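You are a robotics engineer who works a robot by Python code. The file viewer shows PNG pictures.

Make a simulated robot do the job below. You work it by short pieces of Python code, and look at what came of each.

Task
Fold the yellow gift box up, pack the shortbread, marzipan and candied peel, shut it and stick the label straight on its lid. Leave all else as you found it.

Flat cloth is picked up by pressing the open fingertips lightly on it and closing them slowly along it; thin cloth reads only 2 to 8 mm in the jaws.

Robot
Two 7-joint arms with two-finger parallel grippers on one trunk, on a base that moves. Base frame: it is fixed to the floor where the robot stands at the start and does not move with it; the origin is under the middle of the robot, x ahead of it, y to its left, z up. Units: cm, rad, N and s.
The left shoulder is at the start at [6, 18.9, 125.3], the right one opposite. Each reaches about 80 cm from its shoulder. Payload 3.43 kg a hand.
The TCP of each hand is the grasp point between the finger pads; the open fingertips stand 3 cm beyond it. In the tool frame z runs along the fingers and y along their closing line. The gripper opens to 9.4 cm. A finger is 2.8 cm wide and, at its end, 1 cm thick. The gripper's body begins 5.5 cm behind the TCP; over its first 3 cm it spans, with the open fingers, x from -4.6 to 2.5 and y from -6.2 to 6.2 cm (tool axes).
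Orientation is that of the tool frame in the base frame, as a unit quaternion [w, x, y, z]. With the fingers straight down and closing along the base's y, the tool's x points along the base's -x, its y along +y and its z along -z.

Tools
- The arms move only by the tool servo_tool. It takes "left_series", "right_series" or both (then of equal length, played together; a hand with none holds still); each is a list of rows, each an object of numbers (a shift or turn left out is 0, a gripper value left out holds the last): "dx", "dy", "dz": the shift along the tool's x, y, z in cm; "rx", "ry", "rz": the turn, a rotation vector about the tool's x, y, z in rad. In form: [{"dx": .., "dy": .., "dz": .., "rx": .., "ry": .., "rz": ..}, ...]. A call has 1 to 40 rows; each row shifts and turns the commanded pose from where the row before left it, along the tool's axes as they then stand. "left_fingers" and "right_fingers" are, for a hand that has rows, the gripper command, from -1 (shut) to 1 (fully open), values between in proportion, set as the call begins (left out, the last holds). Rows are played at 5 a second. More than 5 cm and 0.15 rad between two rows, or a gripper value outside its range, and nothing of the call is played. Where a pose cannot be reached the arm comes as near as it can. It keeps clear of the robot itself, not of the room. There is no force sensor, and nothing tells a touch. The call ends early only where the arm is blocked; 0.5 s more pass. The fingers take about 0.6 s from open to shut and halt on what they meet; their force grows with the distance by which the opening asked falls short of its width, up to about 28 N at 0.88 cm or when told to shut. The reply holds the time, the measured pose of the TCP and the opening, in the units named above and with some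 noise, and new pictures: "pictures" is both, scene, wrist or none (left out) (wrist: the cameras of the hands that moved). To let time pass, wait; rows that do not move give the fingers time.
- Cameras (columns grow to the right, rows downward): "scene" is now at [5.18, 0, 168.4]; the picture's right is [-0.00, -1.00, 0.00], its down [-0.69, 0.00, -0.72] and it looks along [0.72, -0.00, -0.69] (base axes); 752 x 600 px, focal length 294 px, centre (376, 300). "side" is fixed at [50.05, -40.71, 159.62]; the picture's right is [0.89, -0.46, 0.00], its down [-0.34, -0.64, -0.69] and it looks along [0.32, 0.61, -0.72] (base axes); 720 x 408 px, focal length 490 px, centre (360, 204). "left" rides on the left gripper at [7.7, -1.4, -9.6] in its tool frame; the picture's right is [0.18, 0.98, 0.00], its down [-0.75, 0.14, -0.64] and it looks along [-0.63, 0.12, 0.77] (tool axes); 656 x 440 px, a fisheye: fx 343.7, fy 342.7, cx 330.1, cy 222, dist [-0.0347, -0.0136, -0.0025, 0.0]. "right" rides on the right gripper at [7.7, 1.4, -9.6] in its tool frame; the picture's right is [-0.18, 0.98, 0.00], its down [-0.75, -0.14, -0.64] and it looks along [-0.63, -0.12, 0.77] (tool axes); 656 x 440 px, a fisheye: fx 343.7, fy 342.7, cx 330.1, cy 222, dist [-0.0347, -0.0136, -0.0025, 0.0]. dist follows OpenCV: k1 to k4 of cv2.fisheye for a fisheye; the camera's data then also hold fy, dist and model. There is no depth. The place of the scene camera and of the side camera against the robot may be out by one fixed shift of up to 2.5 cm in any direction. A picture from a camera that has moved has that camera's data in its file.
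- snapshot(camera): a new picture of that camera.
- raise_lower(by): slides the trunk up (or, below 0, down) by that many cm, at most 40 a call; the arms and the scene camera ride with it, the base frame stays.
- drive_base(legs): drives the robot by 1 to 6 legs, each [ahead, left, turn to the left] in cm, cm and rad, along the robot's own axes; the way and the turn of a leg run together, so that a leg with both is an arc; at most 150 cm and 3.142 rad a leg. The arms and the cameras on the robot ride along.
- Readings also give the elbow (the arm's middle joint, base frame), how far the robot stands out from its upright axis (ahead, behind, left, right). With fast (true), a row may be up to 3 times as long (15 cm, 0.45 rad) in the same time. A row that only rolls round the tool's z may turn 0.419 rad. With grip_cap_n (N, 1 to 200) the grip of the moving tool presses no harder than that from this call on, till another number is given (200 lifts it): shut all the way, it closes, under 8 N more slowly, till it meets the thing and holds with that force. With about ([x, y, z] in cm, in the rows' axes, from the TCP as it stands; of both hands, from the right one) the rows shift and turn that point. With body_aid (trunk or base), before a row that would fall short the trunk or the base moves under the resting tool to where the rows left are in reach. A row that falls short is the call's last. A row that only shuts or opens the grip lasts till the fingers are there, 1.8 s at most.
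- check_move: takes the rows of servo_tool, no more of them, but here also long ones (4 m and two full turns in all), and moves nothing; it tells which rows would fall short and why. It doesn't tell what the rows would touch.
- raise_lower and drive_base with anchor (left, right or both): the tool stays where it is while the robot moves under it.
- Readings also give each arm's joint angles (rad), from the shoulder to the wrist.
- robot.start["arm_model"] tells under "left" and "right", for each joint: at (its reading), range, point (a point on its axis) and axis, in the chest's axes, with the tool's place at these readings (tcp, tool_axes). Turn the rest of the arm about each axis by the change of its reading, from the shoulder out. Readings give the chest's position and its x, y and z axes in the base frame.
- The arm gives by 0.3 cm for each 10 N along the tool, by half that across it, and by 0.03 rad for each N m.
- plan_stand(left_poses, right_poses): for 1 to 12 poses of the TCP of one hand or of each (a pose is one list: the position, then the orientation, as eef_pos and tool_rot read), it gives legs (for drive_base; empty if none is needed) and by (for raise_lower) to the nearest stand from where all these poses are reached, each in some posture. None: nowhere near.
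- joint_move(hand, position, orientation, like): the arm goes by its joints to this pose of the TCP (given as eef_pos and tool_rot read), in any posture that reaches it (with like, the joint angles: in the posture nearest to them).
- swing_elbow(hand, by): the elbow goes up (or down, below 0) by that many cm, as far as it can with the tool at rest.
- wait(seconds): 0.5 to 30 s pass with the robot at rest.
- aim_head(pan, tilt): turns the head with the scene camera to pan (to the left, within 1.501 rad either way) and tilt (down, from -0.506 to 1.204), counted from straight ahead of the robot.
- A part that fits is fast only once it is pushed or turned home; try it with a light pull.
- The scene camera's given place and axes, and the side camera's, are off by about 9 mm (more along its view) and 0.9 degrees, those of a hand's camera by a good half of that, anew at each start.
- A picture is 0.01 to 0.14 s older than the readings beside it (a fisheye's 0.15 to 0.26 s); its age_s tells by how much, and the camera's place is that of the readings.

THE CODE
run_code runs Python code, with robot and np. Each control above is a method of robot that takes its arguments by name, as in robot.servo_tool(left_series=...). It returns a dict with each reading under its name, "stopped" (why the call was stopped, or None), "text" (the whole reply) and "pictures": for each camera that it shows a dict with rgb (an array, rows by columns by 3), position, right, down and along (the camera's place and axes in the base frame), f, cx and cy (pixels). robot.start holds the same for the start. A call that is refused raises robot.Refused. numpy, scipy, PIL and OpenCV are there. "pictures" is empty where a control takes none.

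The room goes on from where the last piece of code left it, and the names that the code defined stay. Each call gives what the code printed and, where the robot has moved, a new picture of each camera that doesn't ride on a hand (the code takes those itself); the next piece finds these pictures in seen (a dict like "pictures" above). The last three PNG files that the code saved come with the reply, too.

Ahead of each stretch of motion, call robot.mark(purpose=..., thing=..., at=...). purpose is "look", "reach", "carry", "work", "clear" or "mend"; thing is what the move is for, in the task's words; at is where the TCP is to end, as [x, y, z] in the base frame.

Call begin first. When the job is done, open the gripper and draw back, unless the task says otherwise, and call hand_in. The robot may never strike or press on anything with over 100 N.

Request:
begin()

```text
The code runs in /workdir/runs/start0.
clock: 0.0
left_eef_pos: [39.39, 12.75, 111.01]
left_tool_rot: [0.0, 0.0, 1.0, 0.001]
left_opening: 9.41
left_joint angles: [-0.183, 0.258, 0.325, 1.96, 0.0, 0.599, 0.183]
left_elbow: [21.37, 16.08, 152.1]
right_eef_pos: [33.49, -10.34, 102.03]
right_tool_rot: [-0.001, -0.001, 1.0, 0.0]
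right_opening: 9.4
right_joint angles: [-0.302, 0.344, 0.49, 2.093, 0.0, 0.215, 0.302]
right_elbow: [24.62, -13.4, 148.48]
trunk travel left (down, up): [-82.5, 16.5]
robot x, y, heading: [0.0, -0.02, -0.004]
stands out: [44.2, 23.0, 26.5, 27.1]
chest position: [0.11, 0.08, 125.33]
chest axes: [[1.0, 0.0, -0.0013], [0.0, 1.0, -0.0001], [0.0013, 0.0001, 1.0]]
head pan, tilt: [-0.002, 0.764]
at 0 s; pictures: scene, side
```

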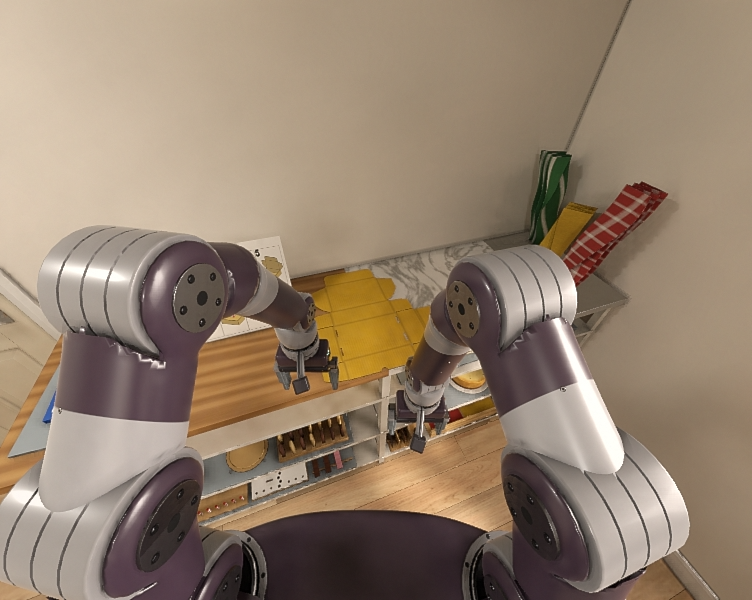

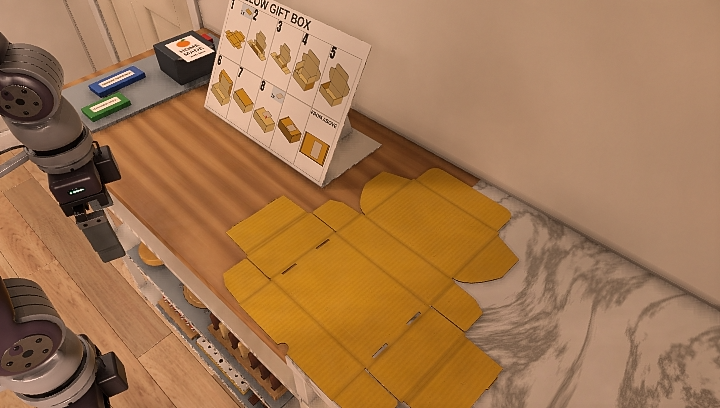

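```python
from PIL import Image
import cv2, json
print(robot.start.keys())
print(robot.start['arm_model'])
def save(name, rgb, crop=None, s=1):
    im=Image.fromarray(np.asarray(rgb).astype(np.uint8))
    if crop: im=im.crop(crop)
    if s!=1: im=im.resize((int(im.width*s),int(im.height*s)),Image.LANCZOS)
    im.save(name)
P=robot.start['pictures']
for k,v in P.items(): print(k,{a:b for a,b in v.items() if a!='rgb'})
save('a.png',P['side']['rgb'],(190,0,390,200),5)
l=robot.snapshot(camera='left'); r=robot.snapshot(camera='right')
print(l['text'])
print({a:b for a,b in l['pictures']['left'].items() if a!='rgb'})
save('b.png',l['pictures']['left']['rgb'],None,1.5);save('c.png',r['pictures']['right']['rgb'],None,1.5)
```

```text
dict_keys(['stopped', 'text', 'clock', 'left_eef_pos', 'left_tool_rot', 'left_opening', 'left_joint angles', 'left_elbow', 'right_eef_pos', 'right_tool_rot', 'right_opening', 'right_joint angles', 'right_elbow', 'trunk travel left (down, up)', 'robot x, y, heading', 'stands out', 'chest position', 'chest axes', 'head pan, tilt', 'pictures', 'arm_model'])
{'left': {'at': [-0.18274, 0.25779, 0.32498, 1.95983, -0.00017, 0.59865, 0.18274], 'range': [[-2.25147, 2.25147], [-0.31416, 2.70526], [-0.45379, 1.65806], [0.03491, 2.56563], [-2.86234, 2.86234], [-2.00713, 0.95993], [-3.00197, 3.00197]], 'point': [[5.84, 18.87, -9.95], [5.83, 18.87, 0.05], [9.79, 18.13, 15.41], [21.21, 16.02, 26.77], [28.84, 14.61, 21.59], [39.06, 12.73, 6.41], [39.07, 12.73, -0.59]], 'axis': [[-0.0013, -0.0001, 1.0], [0.1818, 0.9833, 0.0003], [0.1818, 0.9833, 0.0003], [0.1818, 0.9833, 0.0003], [-0.5556, 0.1024, 0.8251], [0.1819, 0.9833, 0.0004], [-0.0018, -0.0001, 1.0]], 'slides': [False, False, False, False, False, False, False], 'tcp': [39.09, 12.73, -14.09], 'tool_axes': [[-1.0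, 0.0001, -0.0018], [0.0001, 1.0, 0.0001], [0.0018, 0.0001, -1.0]]}, 'right': {'at': [-0.30177, 0.34348, 0.49009, 2.09317, -0.00052, 0.2145, 0.30194], 'range': [[-2.25147, 2.25147], [-0.31416, 2.70526], [-0.45379, 1.65806], [0.03491, 2.56563], [-2.86234, 2.86234], [-2.00713, 0.95993], [-3.00197, 3.00197]], 'point': [[5.84, -18.89, -9.95], [5.83, -18.9, 0.05], [10.92, -17.31, 15.0], [24.35, -13.12, 23.13], [29.36, -11.57, 15.42], [33.13, -10.4, -2.55], [33.14, -10.4, -9.55]], 'axis': [[0.0013, 0.0001, -1.0], [-0.2971, 0.9548, -0.0003], [-0.2971, 0.9548, -0.0003], [-0.2971, 0.9548, -0.0003], [0.2048, 0.0634, -0.9767], [-0.2976, 0.9547, -0.0004], [0.0017, 0.0001, -1.0]], 'slides': [False, False, False, False, False, False, False], 'tcp': [33.16, -10.4, -23.05], 'tool_axes': [[-1.0, -0.0002, -0.0017], [-0.0002, 1.0, 0.0001], [0.0017, 0.0001, -1.0]]}}
scene {'position': array([  5.18,   0.  , 168.4 ]), 'right': array([-1.7e-03, -1.0e+00,  1.0e-04]), 'down': array([-0.6931,  0.0011, -0.7209]), 'along': array([ 0.7209, -0.0013, -0.6931]), 'f': 293.9, 'cx': 376.0, 'cy': 300.0, 'age_s': 0.03}
right {'position': array([ 25.92,  -8.86, 111.69]), 'right': array([ 1.837e-01,  9.829e-01, -6.000e-04]), 'down': array([ 0.754 , -0.1406,  0.6416]), 'along': array([ 0.6307, -0.1184, -0.7669]), 'f': 343.7, 'cx': 330.1, 'cy': 222.0, 'fy': 342.7, 'dist': array([-0.0347, -0.0136, -0.0025,  0.    ]), 'model': 'fisheye', 'age_s': 0.188}
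left {'position': array([ 31.68,  11.39, 120.84]), 'right': array([-1.839e-01,  9.829e-01, -6.000e-04]), 'down': array([0.755 , 0.1416, 0.6403]), 'along': array([ 0.6294,  0.1173, -0.7681]), 'f': 343.7, 'cx': 330.1, 'cy': 222.0, 'fy': 342.7, 'dist': array([-0.0347, -0.0136, -0.0025,  0.    ]), 'model': 'fisheye', 'age_s': 0.213}
side {'position': array([ 50.05, -40.71, 159.62]), 'right': array([ 0.886 , -0.4636,  0.    ]), 'down': array([-0.3352, -0.6407, -0.6907]), 'along': array([ 0.3202,  0.612 , -0.7231]), 'f': 489.8, 'cx': 360.0, 'cy': 204.0, 'age_s': 0.104}
taken
{'position': array([ 31.68,  11.39, 120.84]), 'right': array([-1.839e-01,  9.829e-01, -6.000e-04]), 'down': array([0.755 , 0.1416, 0.6403]), 'along': array([ 0.6294,  0.1173, -0.7681]), 'f': 343.7, 'cx': 330.1, 'cy': 222.0, 'fy': 342.7, 'dist': array([-0.0347, -0.0136, -0.0025,  0.    ]), 'model': 'fisheye', 'age_s': 0.213}
at 0 s; pictures: a.png, b.png, c.png
```

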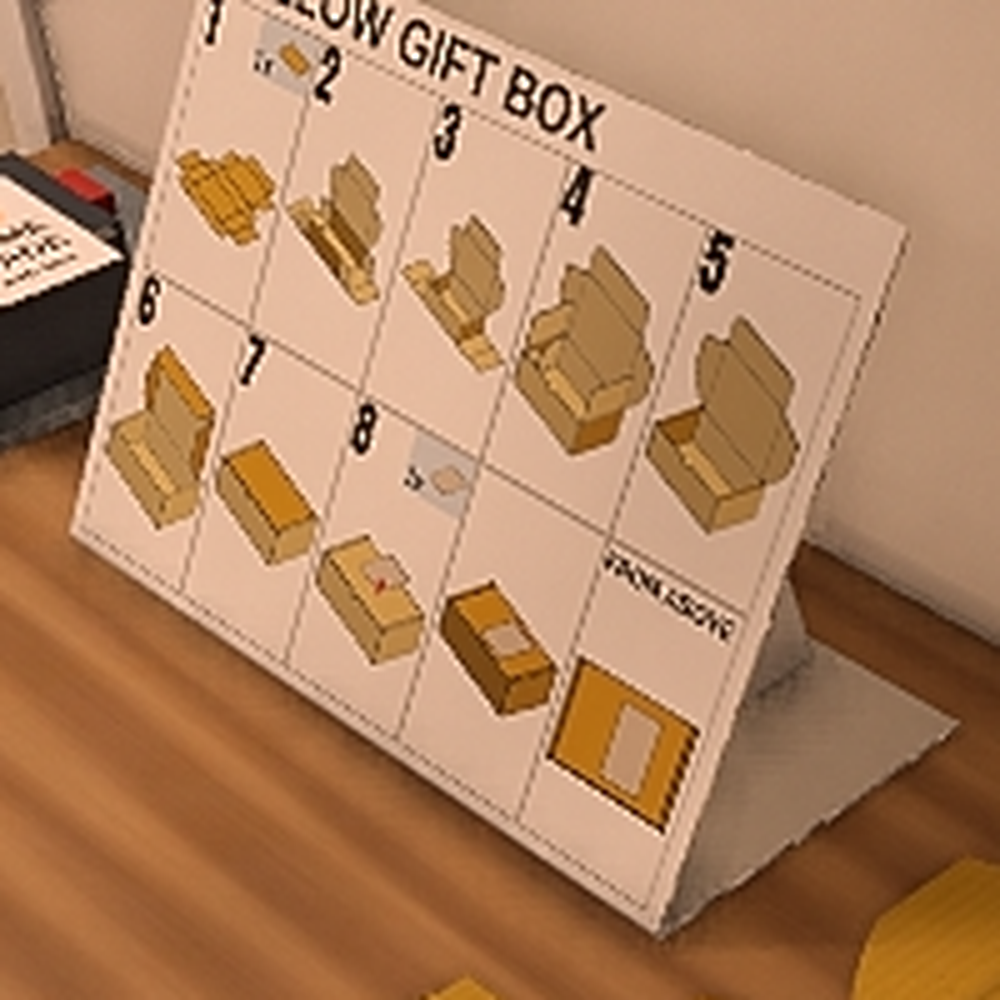

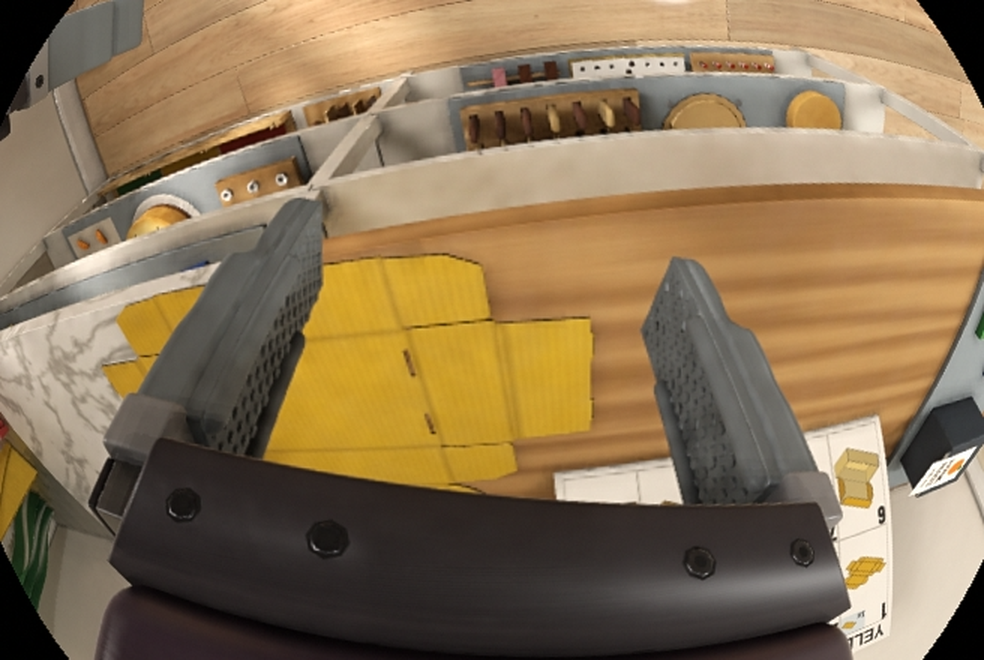

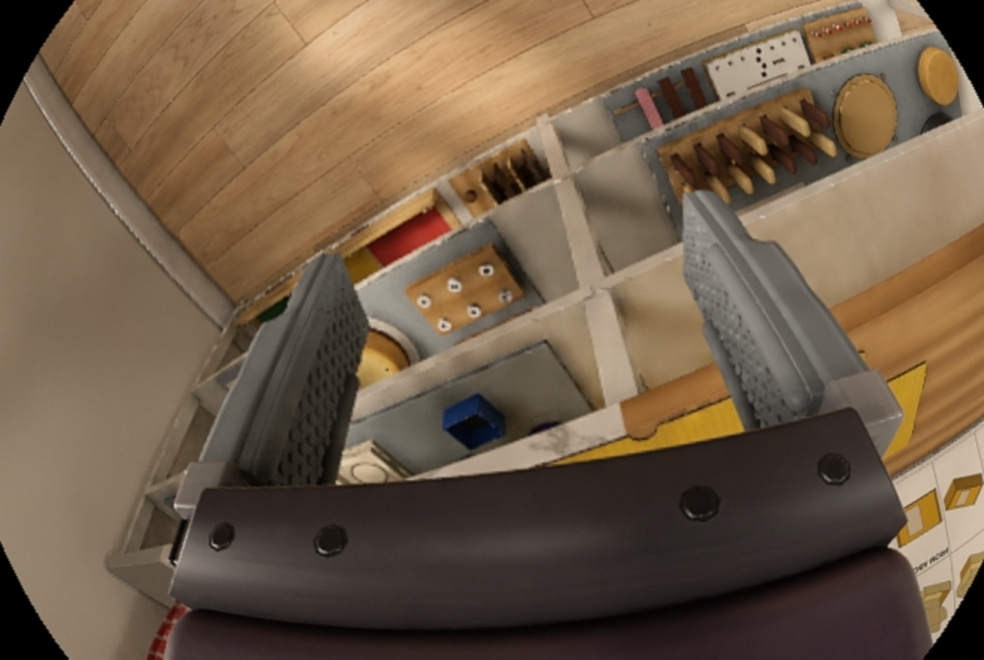

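```python
from scipy.spatial.transform import Rotation as Rot
def ray(c,u,v):
    if c.get('model')=='fisheye':
        K=np.array([[c['f'],0,c['cx']],[0,c['fy'],c['cy']],[0,0,1]])
        p=cv2.fisheye.undistortPoints(np.array([[[u,v]]],float),K,np.array(c['dist'],float))[0,0]
        x,y=p
    else:
        x=(u-c['cx'])/c['f'];y=(v-c['cy'])/c['f']
    d=np.array(c['along'])+x*np.array(c['right'])+y*np.array(c['down'])
    return np.array(c['position'],float),d/np.linalg.norm(d)
def onz(c,u,v,z):
    o,d=ray(c,u,v);return o+d*(z-o[2])/d[2]
def proj(c,p):
    p=np.asarray(p,float);q=p-np.array(c['position'])
    X=q@np.array(c['right']);Y=q@np.array(c['down']);Z=q@np.array(c['along'])
    if c.get('model')=='fisheye':
        r=np.hypot(X,Y)+1e-9;th=np.arctan2(r,Z);k=c['dist']
        td=th*(1+k[0]*th**2+k[1]*th**4+k[2]*th**6+k[3]*th**8)
        return np.stack([c['cx']+c['f']*td*X/r,c['cy']+c['fy']*td*Y/r],-1)
    return np.stack([c['cx']+c['f']*X/Z,c['cy']+c['f']*Y/Z],-1)
def tri(obs):
    A=np.zeros((3,3));b=np.zeros(3);rs=[]
    for c,u,v in obs:
        o,d=ray(c,u,v);M=np.eye(3)-np.outer(d,d);A+=M;b+=M@o;rs.append((o,M))
    p=np.linalg.solve(A,b)
    return p,[round(float(np.linalg.norm(M@(p-o))),2) for o,M in rs]
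def zoom(name,c,crop,s,step=20):
    im=Image.fromarray(np.asarray(c['rgb']).astype(np.uint8)).crop(crop)
    im=im.resize((int(im.width*s),int(im.height*s)),Image.BICUBIC)
    a=np.array(im)
    for u in range((crop[0]//step+1)*step,crop[2],step):
        x=int((u+.5-crop[0])*s);cv2.line(a,(x,0),(x,8),(0,255,255),1);cv2.putText(a,str(u),(x-12,20),0,.38,(0,255,255),1)
    for v in range((crop[1]//step+1)*step,crop[3],step):
        y=int((v+.5-crop[1])*s);cv2.line(a,(0,y),(8,y),(0,255,255),1);cv2.putText(a,str(v),(10,y+4),0,.38,(0,255,255),1)
    Image.fromarray(a).save(name)
S0=P['scene'];D0=P['side'];L0=l['pictures']['left'];R0=r['pictures']['right']
zoom('a.png',D0,(210,150,530,408),4)
zoom('b.png',S0,(290,240,470,400),7,10)
zoom('c.png',D0,(60,0,260,150),6)
```

```text
at 0 s; pictures: a.png, b.png, c.png
```

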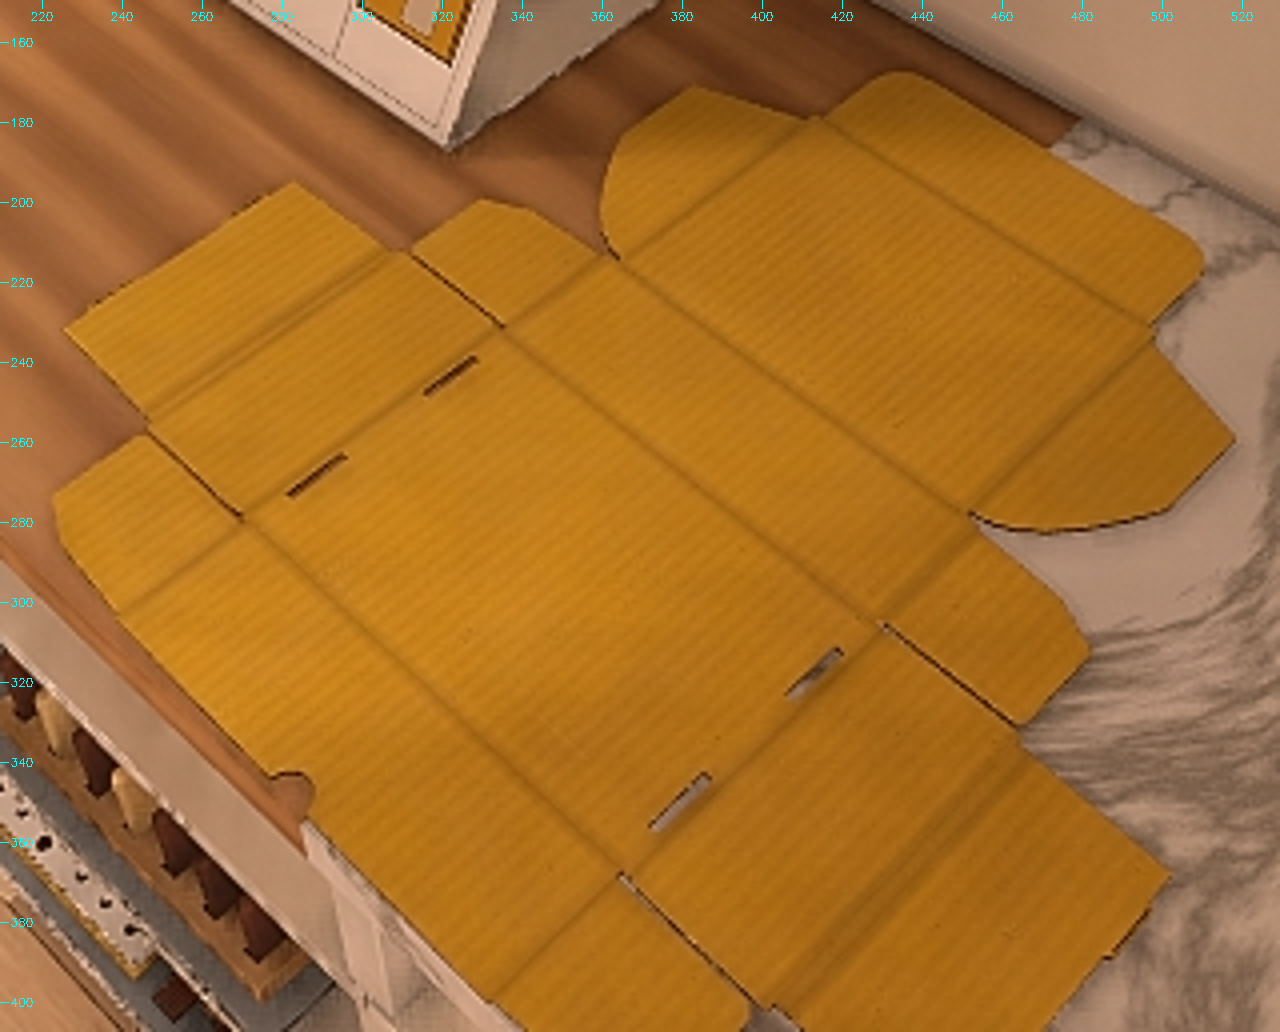

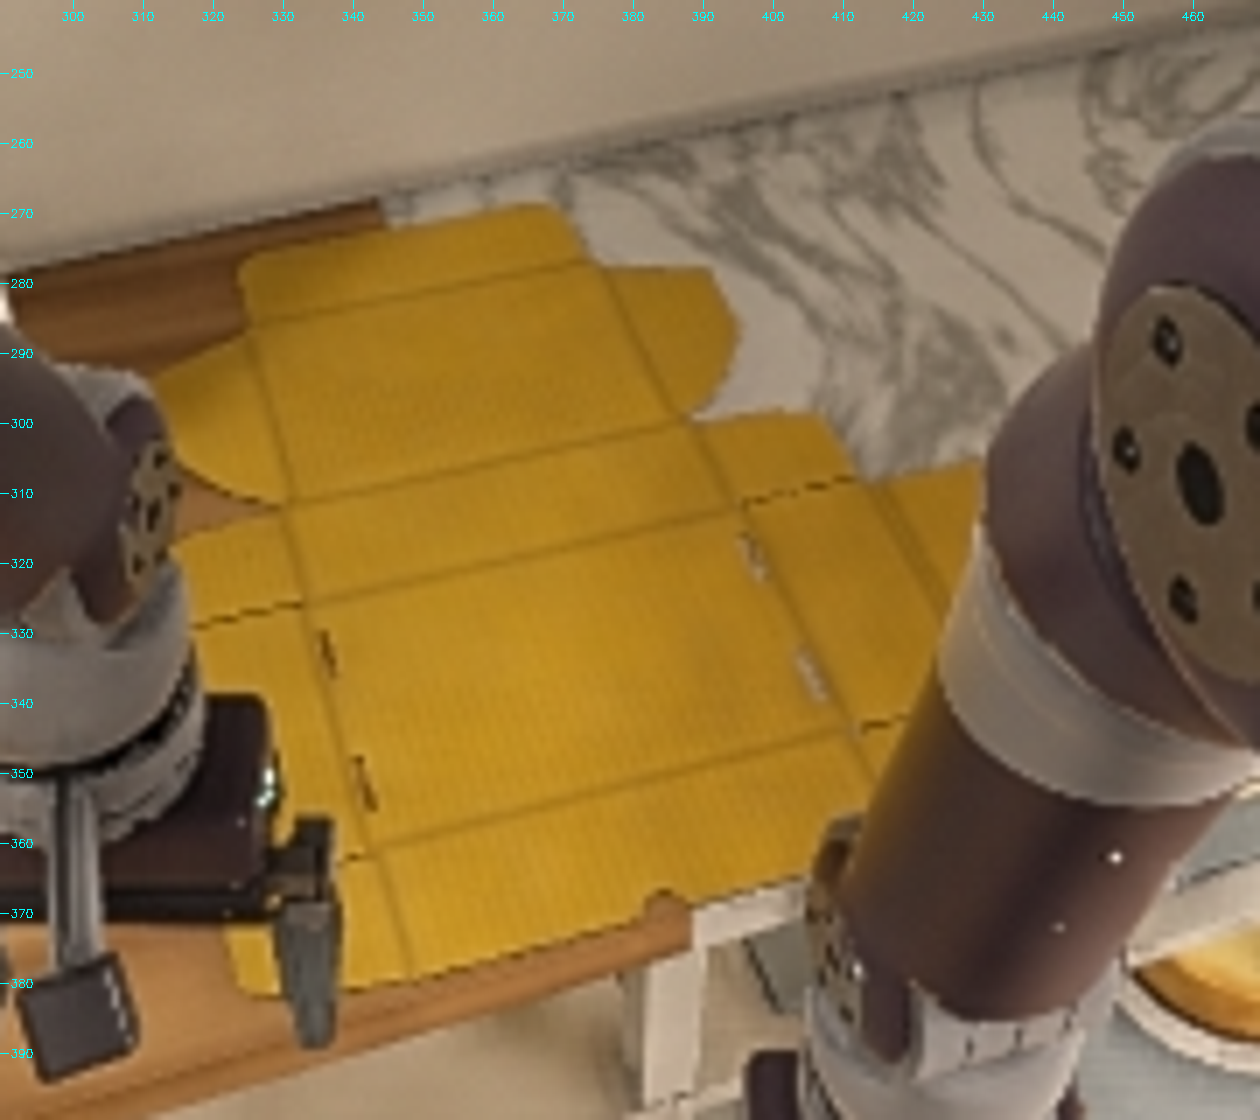

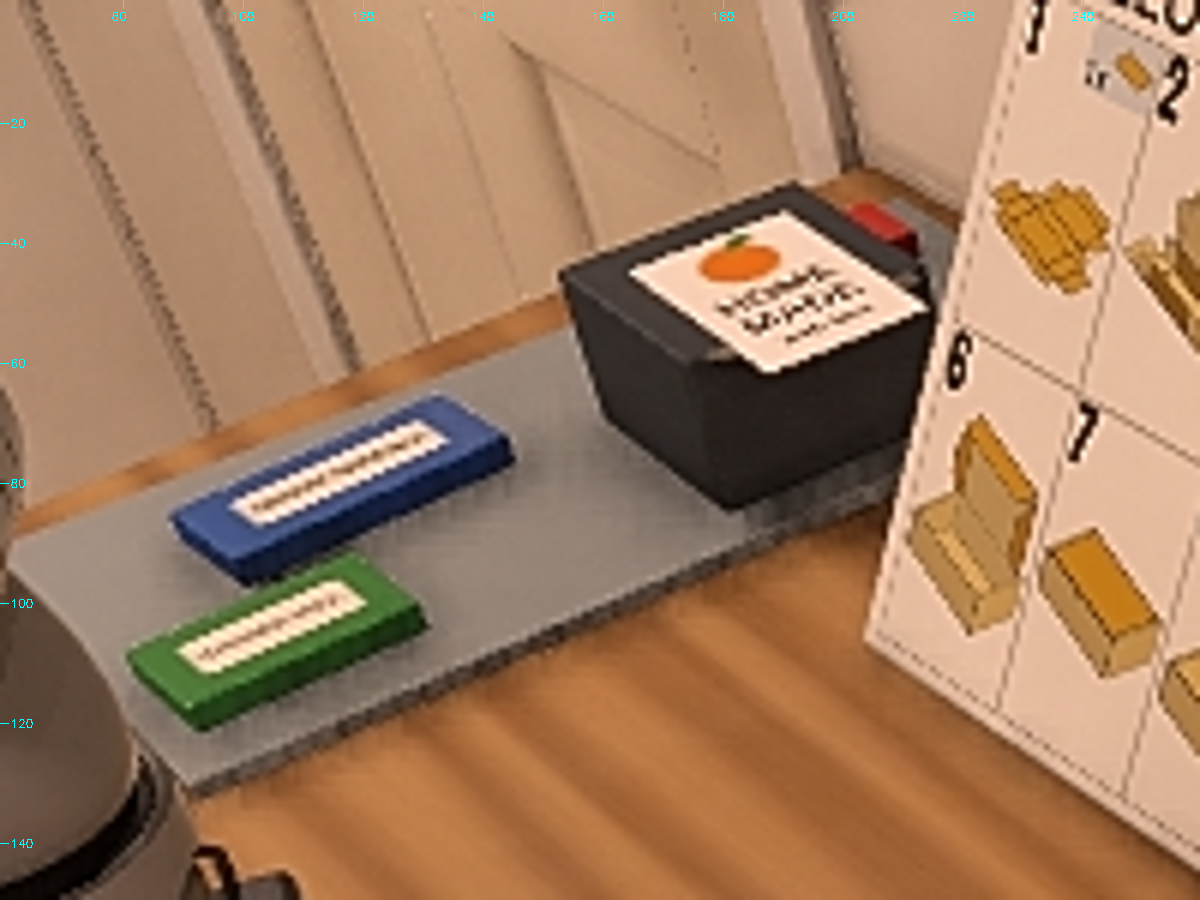

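```python
zoom('a.png',L0,(160,150,420,345),5,10)
def zp(crop,s,x,y): return (crop[0]+x/s-.5,crop[1]+y/s-.5)
cd=(210,150,530,408);cs=(290,240,470,400)
pts={'BL':((505,328),(303,603)),'FL':((245,520),(374,855)),'BR':((882,624),(738,507)),'FR':((621,874),(857,733)),'lidL':((812,118),(247,330)),'lidR':((1152,330),(596,263)),'hL':((614,255),(290,504)),'hR':((970,513),(692,418))}
for k,(a,b) in pts.items():
    print(k,tri([(D0,*zp(cd,4,*a)),(S0,*zp(cs,7,*b))]))
```

```text
BL (array([74.15826453, 15.09647448, 89.05265359]), [0.32, 0.32])
FL (array([59.28142342, 10.40824233, 88.85858683]), [0.14, 0.14])
BR (array([80.66103413, -7.22128014, 89.55847528]), [0.11, 0.11])
FR (array([ 65.81071587, -12.03553874,  89.72752922]), [0.13, 0.13])
lidL (array([94.52159807, 20.38489007, 89.51745214]), [0.42, 0.42])
lidR (array([100.68285308,   0.30076793,  89.68449312]), [0.21, 0.21])
hL (array([80.70165526, 16.43835538, 89.53826308]), [0.3, 0.3])
hR (array([86.50205407, -4.90370949, 90.57132783]), [0.05, 0.05])
at 0 s; pictures: a.png
```

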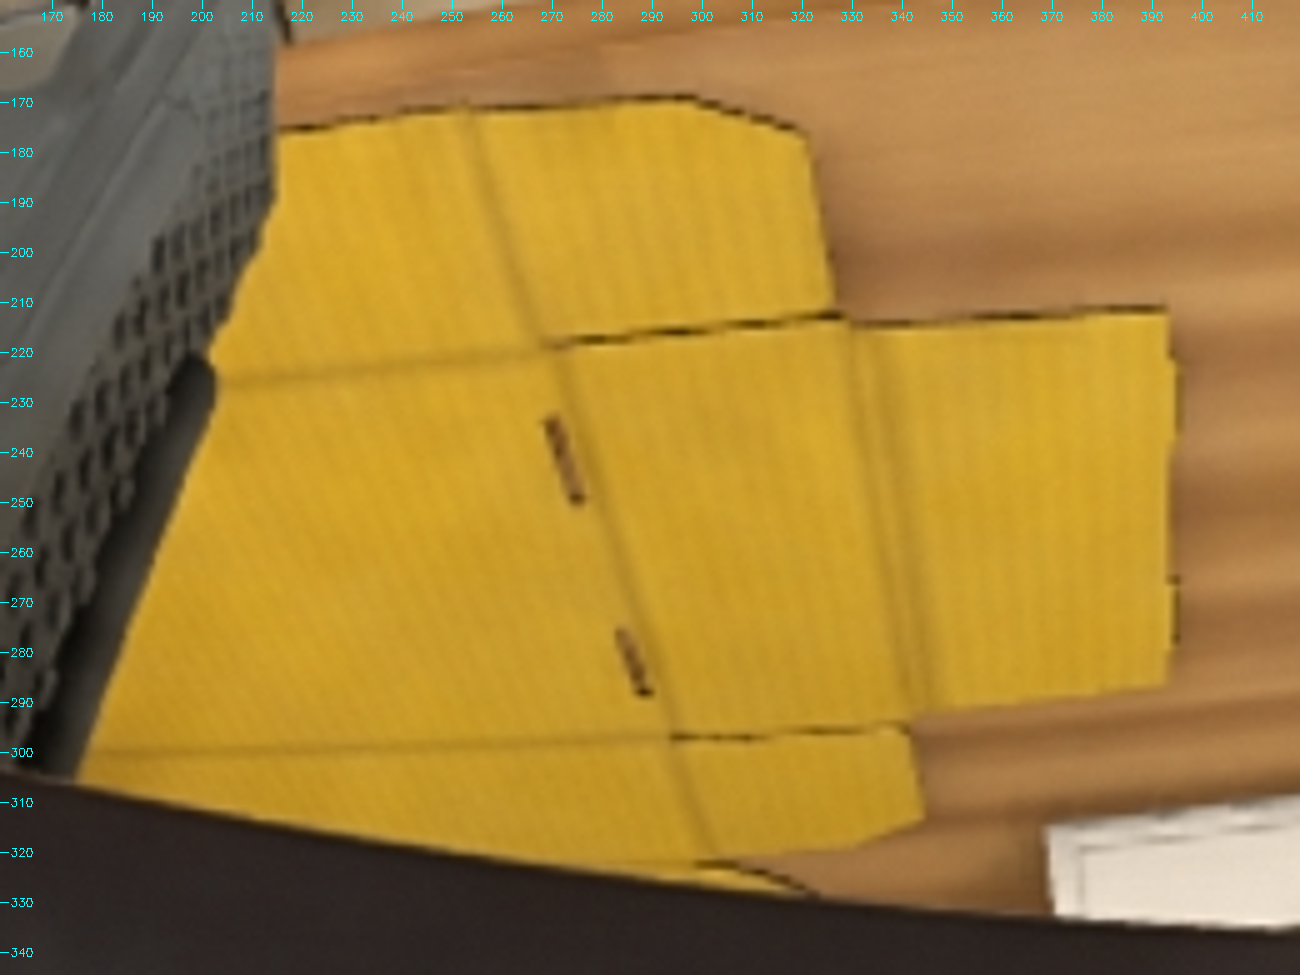

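```python
cl=(160,150,420,345)
lp={'BL':(672,737),'FL':(558,346),'hL':(710,862)}
for k,b in lp.items():
    print(k,'D+L',tri([(D0,*zp(cd,4,*pts[k][0])),(L0,*zp(cl,5,*b))]),'S+L',tri([(S0,*zp(cs,7,*pts[k][1])),(L0,*zp(cl,5,*b))]))
def ortho(name,c,z,xr,yr,s=12,grid=5,T=None):
    # picture: up = +x, right = -y ; T maps local->base
    xs=np.arange(xr[1],xr[0],-1/s);ys=np.arange(yr[1],yr[0],-1/s)
    X,Y=np.meshgrid(xs,ys,indexing='ij');Pp=np.stack([X,Y,np.full_like(X,z)],-1)
    if T is not None: Pp=T(Pp)
    uv=proj(c,Pp).astype(np.float32)
    a=cv2.remap(np.asarray(c['rgb']).astype(np.uint8),uv[...,0],uv[...,1],cv2.INTER_CUBIC)
    a=np.ascontiguousarray(a)
    for x in np.arange(np.ceil(xr[0]/grid)*grid,xr[1],grid):
        r_=int(round((xr[1]-x)*s));cv2.putText(a,'%g'%x,(2,r_+4),0,.4,(0,255,255),1)
        for y in np.arange(np.ceil(yr[0]/grid)*grid,yr[1],grid):
            c_=int(round((yr[1]-y)*s));cv2.circle(a,(c_,r_),1,(0,0,255),-1)
    for y in np.arange(np.ceil(yr[0]/grid)*grid,yr[1],grid):
        c_=int(round((yr[1]-y)*s));cv2.putText(a,'%g'%y,(c_-8,12),0,.4,(0,255,255),1)
    if name: Image.fromarray(a).save(name)
    return a
ortho('a.png',D0,89.3,(30,115),(-35,100),9)
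ortho('b.png',S0,89.3,(30,115),(-35,100),9)
_=ortho('c.png',L0,89.3,(30,115),(-35,100),9)
```

```text
BL D+L (array([73.4275199 , 13.89214341, 89.44300824]), [0.51, 0.51]) S+L (array([73.95999447, 14.41960324, 89.06999599]), [0.92, 0.92])
FL D+L (array([58.770972  ,  9.43556199, 89.38386859]), [0.49, 0.49]) S+L (array([56.43504949,  9.67743849, 92.3257589 ]), [0.61, 0.61])
hL D+L (array([80.267421  , 15.84113985, 89.26364387]), [0.44, 0.44]) S+L (array([82.70790709, 16.39779865, 87.52011693]), [0.65, 0.65])
at 0 s; pictures: a.png, b.png, c.png
```

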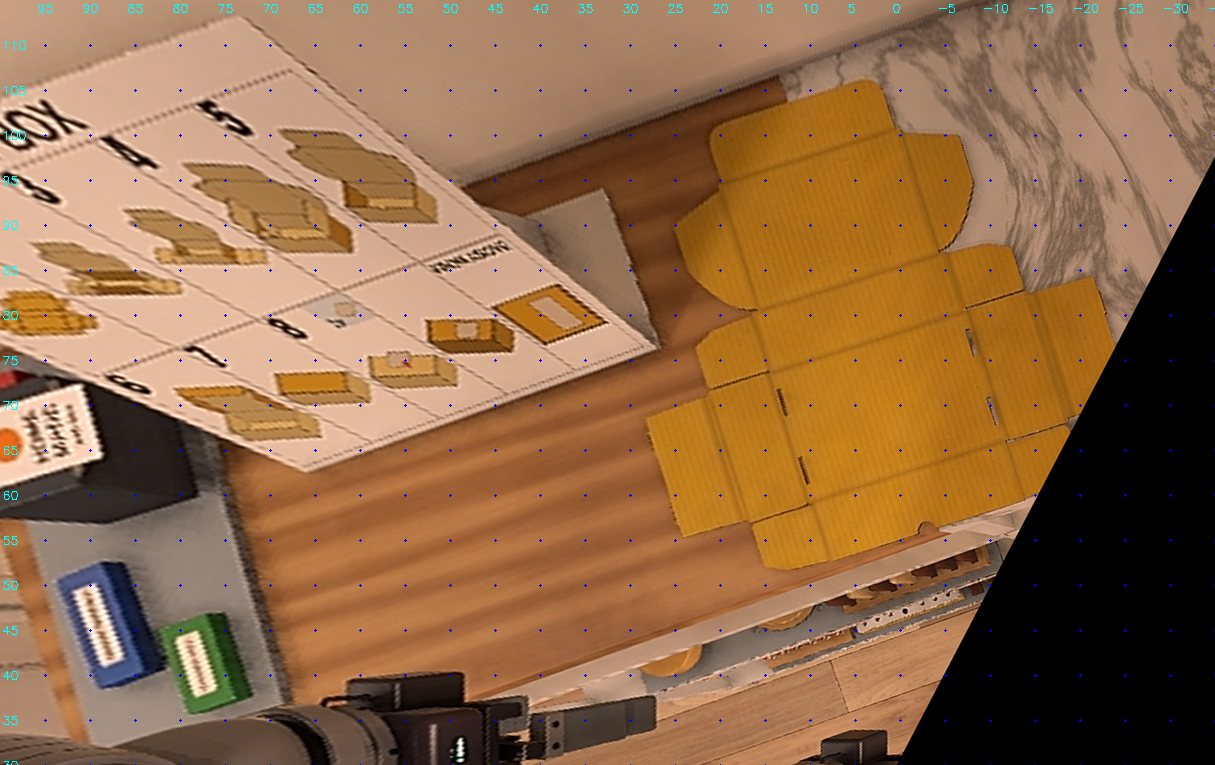

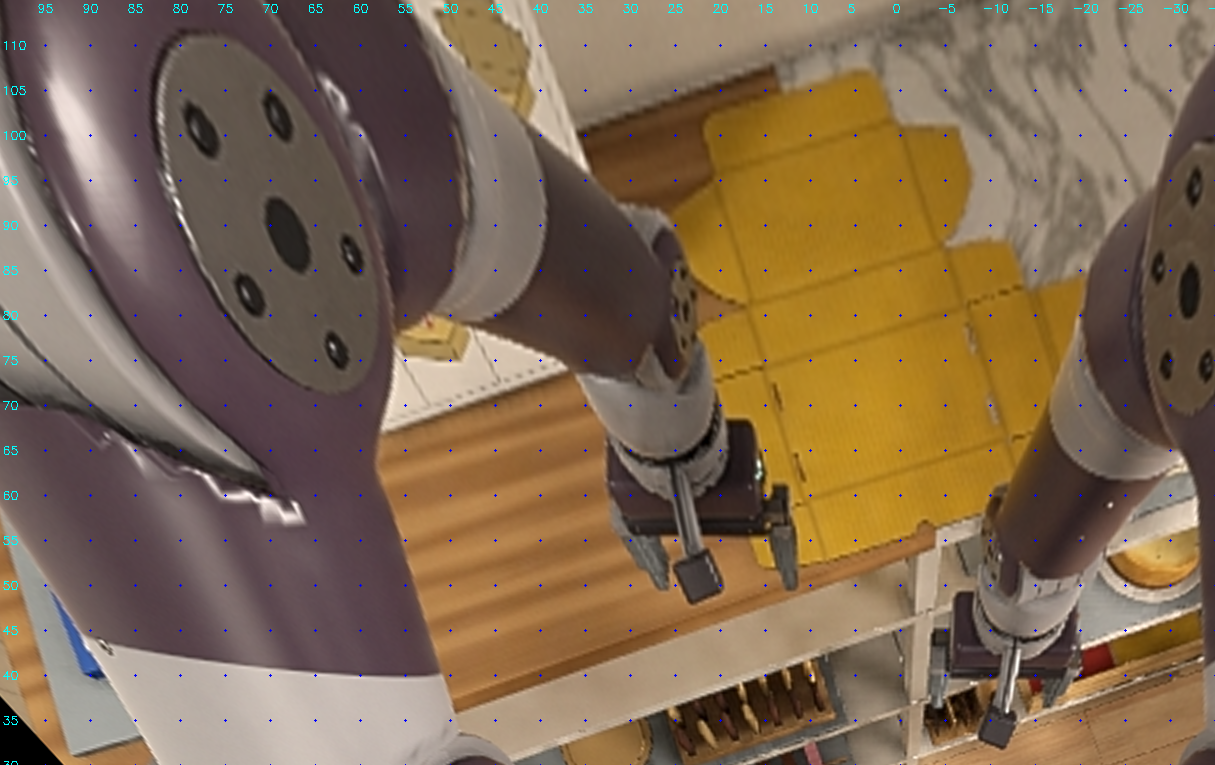

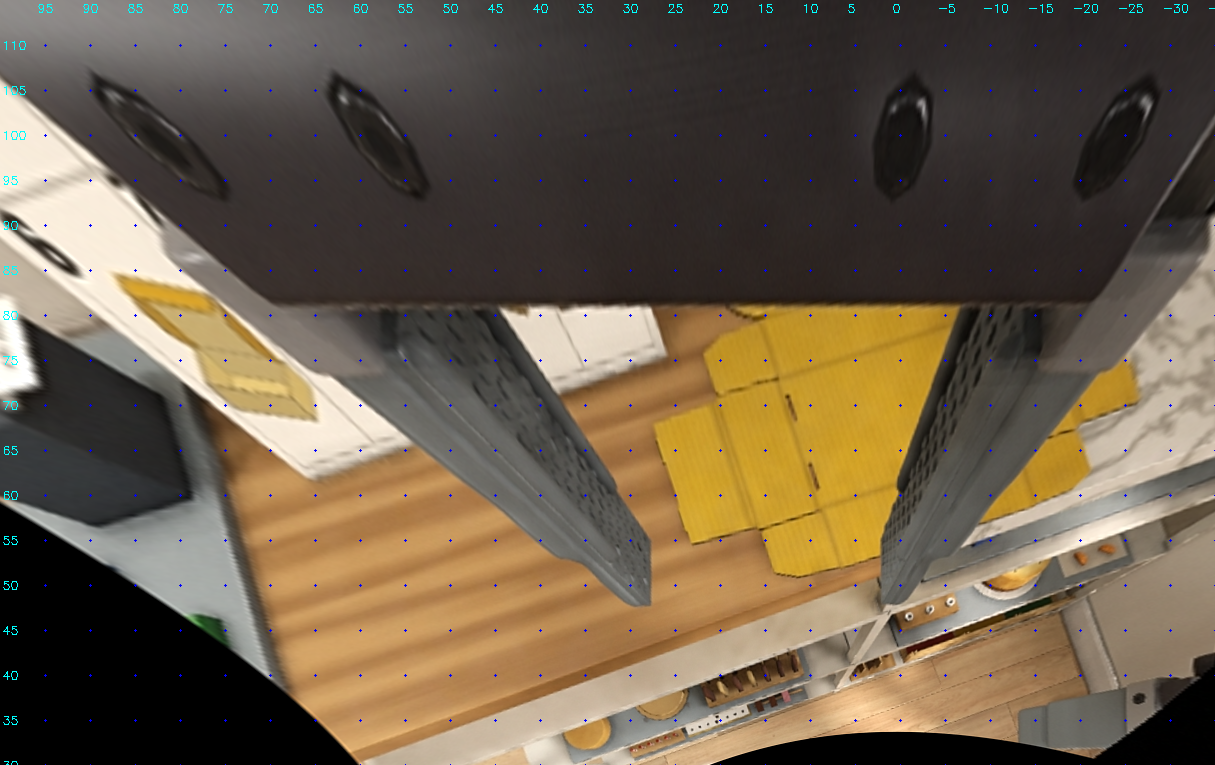

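```python
Z0=89.3
c4={k:onz(D0,*zp(cd,4,*v[0]),Z0) for k,v in pts.items()}
ctr=np.mean([c4[k] for k in ('BL','FL','BR','FR')],0)
ex=(c4['BL']+c4['BR']-c4['FL']-c4['FR']);ey=(c4['BL']+c4['FL']-c4['BR']-c4['FR'])
print(ctr,np.linalg.norm(ex)/2,np.linalg.norm(ey)/2,np.degrees(np.arctan2(ex[1],ex[0])),np.degrees(np.arctan2(-ey[0],ey[1])))
th0=np.arctan2(-ey[0],ey[1])
def Rz(t): return np.array([[np.cos(t),-np.sin(t),0],[np.sin(t),np.cos(t),0],[0,0,1]])
T0=lambda p: np.asarray(p)@Rz(th0).T+ctr
ortho('a.png',D0,0,(-18,39),(-28,30),20,2,T0)
# card
src=np.float32([[233,-10],[371.5,46],[322,187],[204,107]])
M=cv2.getPerspectiveTransform(np.float32([[0,0],[1200,0],[1200,850],[0,850]]),src)
Image.fromarray(cv2.warpPerspective(D0['rgb'],M,(1200,850),flags=cv2.INTER_CUBIC|cv2.WARP_INVERSE_MAP)).save('b.png')
zoom('c.png',R0,(150,110,560,330),3)
```

```text
[69.90892144  1.39792952 89.3       ] 15.385810351438517 22.79604397257022 17.3717371498058 17.546108129999798
at 0 s; pictures: a.png, b.png, c.png
```

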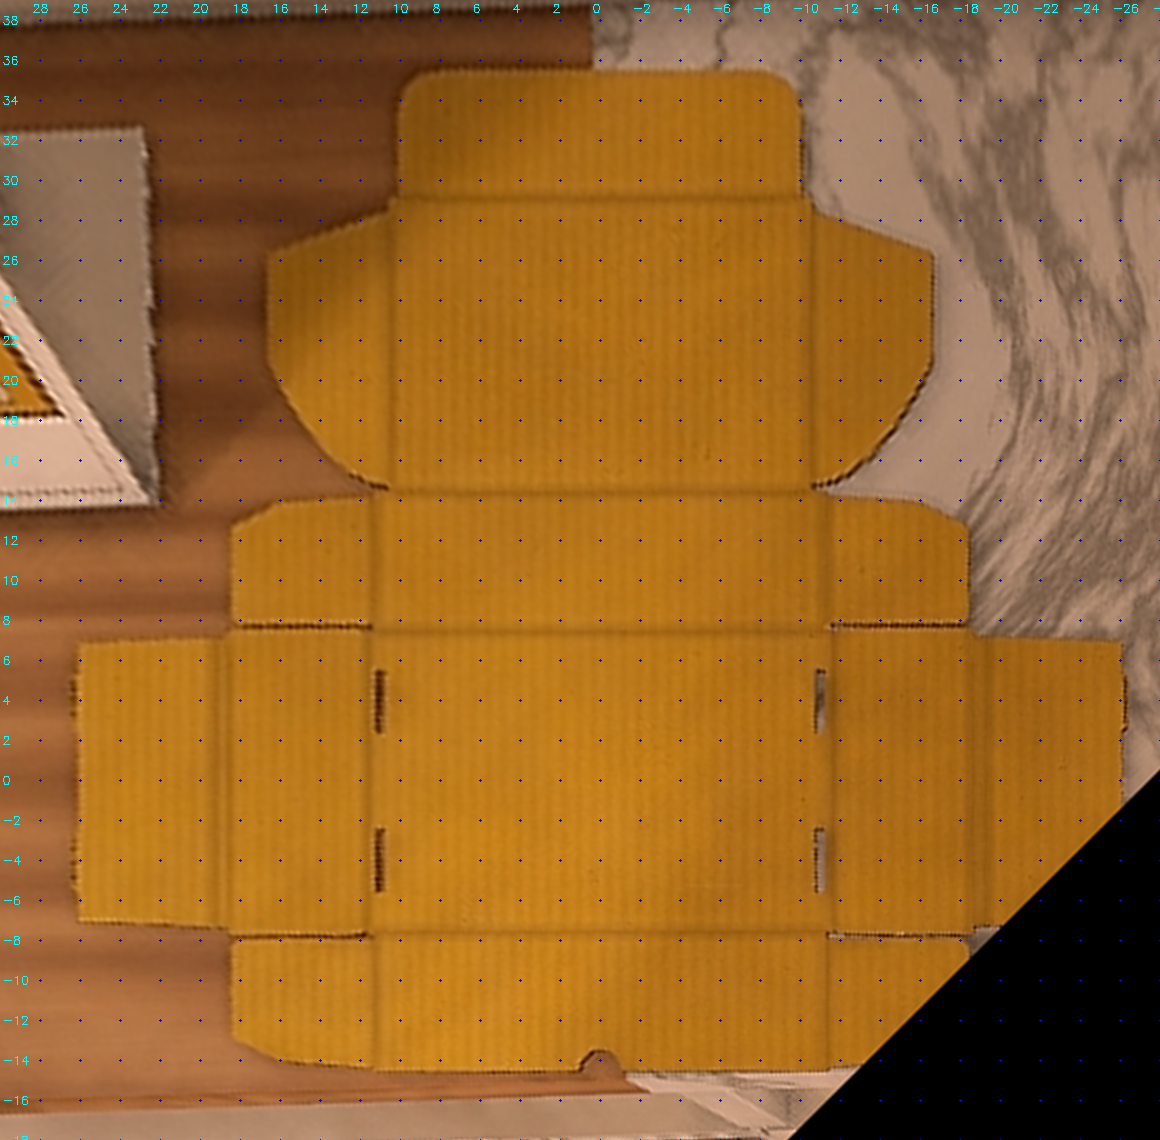

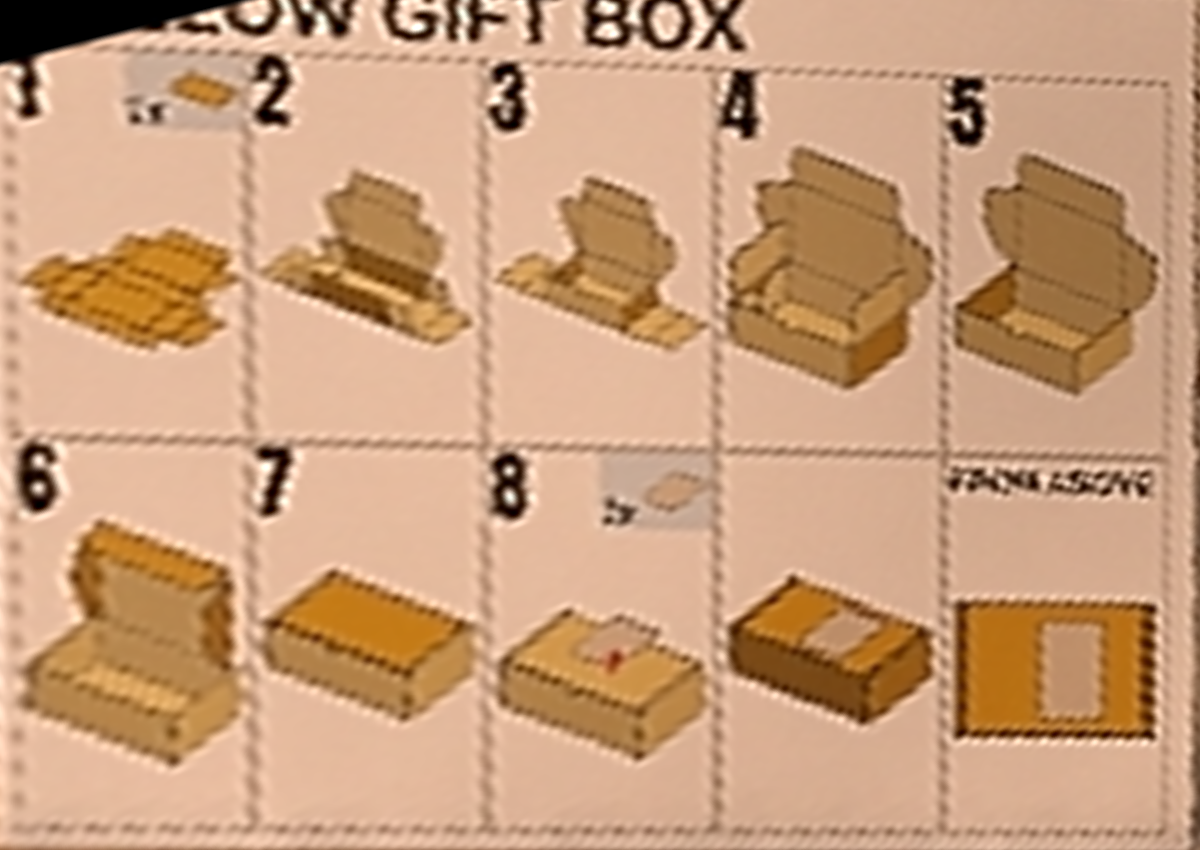

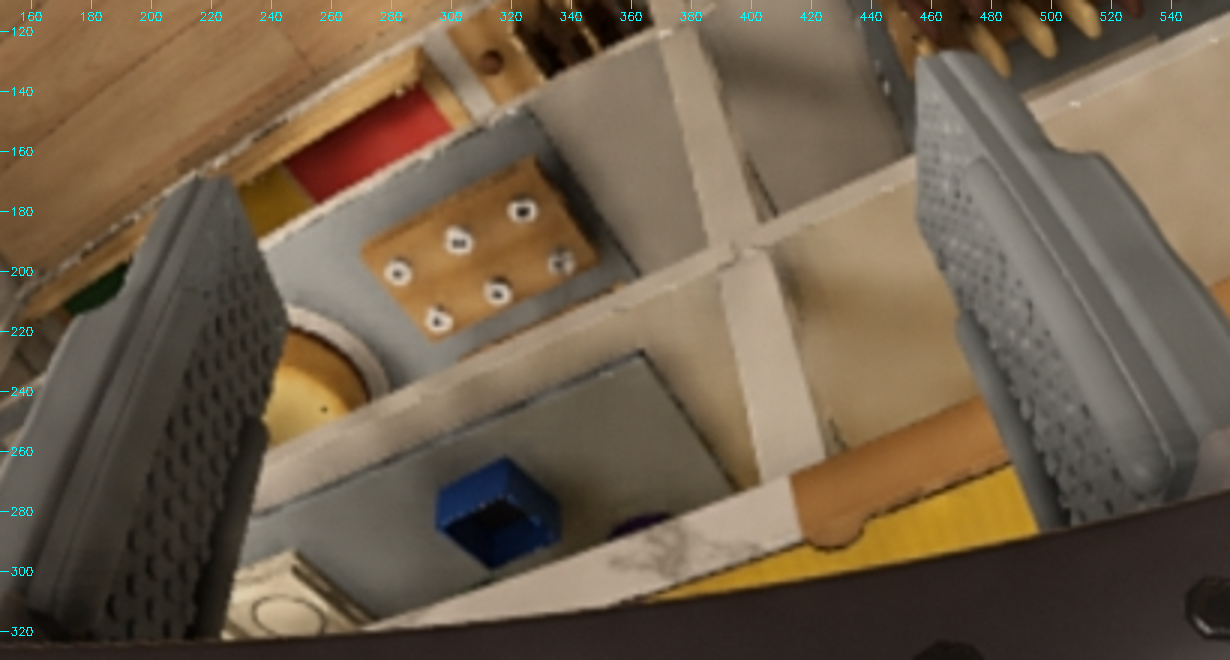

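```python
from scipy.optimize import least_squares
AM=robot.start['arm_model']
def fk(h,q):
    m=AM[h];R=np.eye(3);t=np.zeros(3);pts_=[]
    for i in range(7):
        a=np.array(m['axis'][i]);a=a/np.linalg.norm(a);p=np.array(m['point'][i])
        pts_.append(R@p+t)
        Ri=Rot.from_rotvec(a*(q[i]-m['at'][i])).as_matrix()
        t=R@(p-Ri@p)+t;R=R@Ri
    return R@np.array(m['tcp'])+t,R@np.array(m['tool_axes']).T,np.array(pts_)
def ik(h,p,R,q0=None,w=0.05):
    m=AM[h];lo,hi=np.array(m['range']).T
    q0=np.array(m['at'] if q0 is None else q0)
    def f(q):
        a,b,_=fk(h,q)
        return np.r_[a-p,20*Rot.from_matrix(b@R.T).as_rotvec(),w*(q-q0)]
    s=least_squares(f,np.clip(q0,lo+.031,hi-.031),bounds=(lo+.03,hi-.03))
    e=f(s.x);return s.x,np.linalg.norm(e[:3]),np.linalg.norm(e[3:6])/20
RD=np.diag([-1.,1,-1])
def Rx(t): return Rot.from_rotvec([t,0,0]).as_matrix()
def Ry(t): return Rot.from_rotvec([0,t,0]).as_matrix()
rad=np.radians
def ori(fwd=0,left=0,yaw=0,spin=0):
    # tool points down, then swung to point 'left' deg toward +Y, 'fwd' deg toward +X; spin about own axis first, yaw about Z last
    return Rz(rad(yaw))@Ry(-rad(fwd))@Rx(rad(left))@Rz(rad(spin))@RD
print(ori(30)[:,2],ori(0,30)[:,2],ori(0,65,0,-90).round(2))
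def test(h,tip,R,d,y0=0,dz=0,q0=None):
    p=np.array([d+tip[0],tip[1]-y0,89.3+tip[2]-125.33-dz])-3*R[:,2]
    q,e,er=ik(h,p,R,q0);return q,e,er,fk(h,q)[2]
for d in (34,37):
  for dz in (0,-8):
    print('d',d,'dz',dz)
    for nm,h,tip,R in [('hold0','left',(13.5,7,0),ori(0,-15)),('front','right',(-2,-7,-2),ori(35)),('front2','right',(7,-7,4),ori(30)),
       ('hold1','left',(-2,7,0),ori(0,-15)),('hold2','left',(3.5,7,0),ori(30,-15)),
       ('lid','right',(23.5,-10,1.4),ori(0,65,-15,-90)),('lid2','right',(6,-10,11),ori(0,65,0,-90)),('side','right',(-2.5,-25,-2),ori(0,35)),('lock','right',(3.5,-11,1.5),ori())]:
        q,e,er,J=test(h,tip,R,d,0,dz);print(' ',nm,q.round(2),round(e,2),round(er,3),'wrist',J[5].round(0))
```

```text
[ 0.5        0.        -0.8660254] [ 0.         0.5       -0.8660254] [[-0.    1.    0.  ]
 [ 0.42  0.    0.91]
 [ 0.91  0.   -0.42]]
d 34 dz 0
  hold0 [-0.14  0.85  0.53  1.35  0.63  0.45 -0.44] 0.0 0.0 wrist [ 48.  13. -13.]
  front [-0.75  0.69  0.98  1.9   0.5  -0.97  0.36] 0.0 0.0 wrist [ 19.  -7. -19.]
  front2 [-0.47  0.57  0.65  1.99  0.42 -0.59  0.06] 0.0 0.0 wrist [ 29.  -7. -12.]
  hold1 [-0.22  0.03  1.58  1.26  0.89  0.33 -0.64] 0.0 0.0 wrist [ 32.  13. -13.]
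  hold2 [-0.28  0.55  0.98  1.86 -0.16 -0.82  0.35] 0.0 0.0 wrist [ 26.  13. -16.]
  lid [ 0.19  1.5  -0.21  1.47  1.47  0.93  0.42] 0.68 0.212 wrist [ 50. -27. -21.]
  lid2 [ 0.29  1.08 -0.21  2.2   1.3   0.93  0.05] 0.97 0.228 wrist [ 38. -28. -12.]
  side [ 0.65  0.71  0.91  1.41  0.81  0.68 -1.44] 0.0 0.0 wrist [ 32. -38. -19.]
  lock [-0.24  0.66  0.52  1.83  0.    0.13  0.24] 0.0 0.0 wrist [ 38. -11. -11.]
d 34 dz -8
  hold0 [-0.14  0.68  0.42  1.53  0.52  0.54 -0.32] 0.0 0.0 wrist [48. 13. -5.]
  front [-0.75  0.4   0.88  2.18  0.54 -0.86  0.28] 0.0 0.0 wrist [ 19.  -7. -11.]
  front2 [-0.47  0.39  0.44  2.21  0.57 -0.43 -0.11] 0.0 0.0 wrist [29. -7. -4.]
  hold1 [-0.22 -0.06  1.2   1.67  0.79  0.36 -0.53] 0.0 0.0 wrist [32. 13. -5.]
  hold2 [-0.28  0.27  0.87  2.09 -0.19 -0.67  0.39] 0.0 0.0 wrist [26. 13. -8.]
  lid [ 0.19  1.27 -0.21  1.65  1.46  0.93  0.47] 0.78 0.216 wrist [ 50. -27. -14.]
  lid2 [ 0.27  0.82 -0.21  2.32  1.26  0.93  0.2 ] 1.47 0.274 wrist [ 37. -28.  -4.]
  side [ 0.65  0.49  0.8   1.66  0.74  0.74 -1.34] 0.0 0.0 wrist [ 32. -38. -11.]
  lock [-0.24  0.44  0.44  1.95  0.    0.3   0.24] 0.0 0.0 wrist [ 38. -11.  -3.]
d 37 dz 0
  hold0 [-0.13  0.97  0.38  1.3   0.55  0.52 -0.36] 0.0 0.0 wrist [ 51.  13. -13.]
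  front [-0.65  0.71  0.91  1.88  0.45 -0.92  0.27] 0.0 0.0 wrist [ 22.  -7. -19.]
  front2 [-0.42  0.63  0.58  1.93  0.43 -0.52 -0.  ] 0.0 0.0 wrist [ 32.  -7. -12.]
  hold1 [-0.2   0.21  1.39  1.27  0.87  0.34 -0.64] 0.0 0.0 wrist [ 35.  13. -13.]
  hold2 [-0.24  0.61  0.88  1.82 -0.2  -0.75  0.36] 0.0 0.0 wrist [ 29.  13. -16.]
  lid [ 0.18  1.55 -0.21  1.32  1.45  0.93  0.52] 0.83 0.218 wrist [ 53. -27. -22.]
  lid2 [ 0.26  1.09 -0.21  2.11  1.29  0.93  0.14] 1.06 0.251 wrist [ 41. -28. -11.]
  side [ 0.6   1.11  0.18  1.82 -2.21 -0.63  1.61] 0.0 0.0 wrist [ 35. -38. -19.]
  lock [-0.22  0.72  0.46  1.74  0.    0.21  0.22] 0.0 0.0 wrist [ 41. -11. -11.]
d 37 dz -8
  hold0 [-0.13  0.79  0.32  1.44  0.46  0.61 -0.26] 0.0 0.0 wrist [51. 13. -5.]
  front [-0.65  0.43  0.82  2.14  0.5  -0.81  0.2 ] 0.0 0.0 wrist [ 22.  -7. -11.]
  front2 [-0.42 -0.28  1.51  1.35 -1.22  0.22  1.58] 0.0 0.0 wrist [32. -7. -4.]
  hold1 [-0.2   0.11  1.04  1.66  0.76  0.38 -0.52] 0.0 0.0 wrist [35. 13. -5.]
  hold2 [-0.24  0.35  0.78  2.04 -0.24 -0.6   0.41] 0.0 0.0 wrist [29. 13. -8.]
  lid [ 0.17  1.32 -0.21  1.52  1.43  0.93  0.56] 0.9 0.222 wrist [ 53. -27. -14.]
  lid2 [ 0.24  0.84 -0.21  2.23  1.26  0.93  0.28] 1.55 0.292 wrist [ 40. -27.  -3.]
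  side [ 0.6   0.57  0.71  1.62  0.74  0.77 -1.28] 0.0 0.0 wrist [ 35. -38. -11.]
  lock [-0.22  0.51  0.4   1.86  0.    0.37  0.22] 0.0 0.0 wrist [ 41. -11.  -3.]
at 0 s; pictures: none, as the robot has not moved
```

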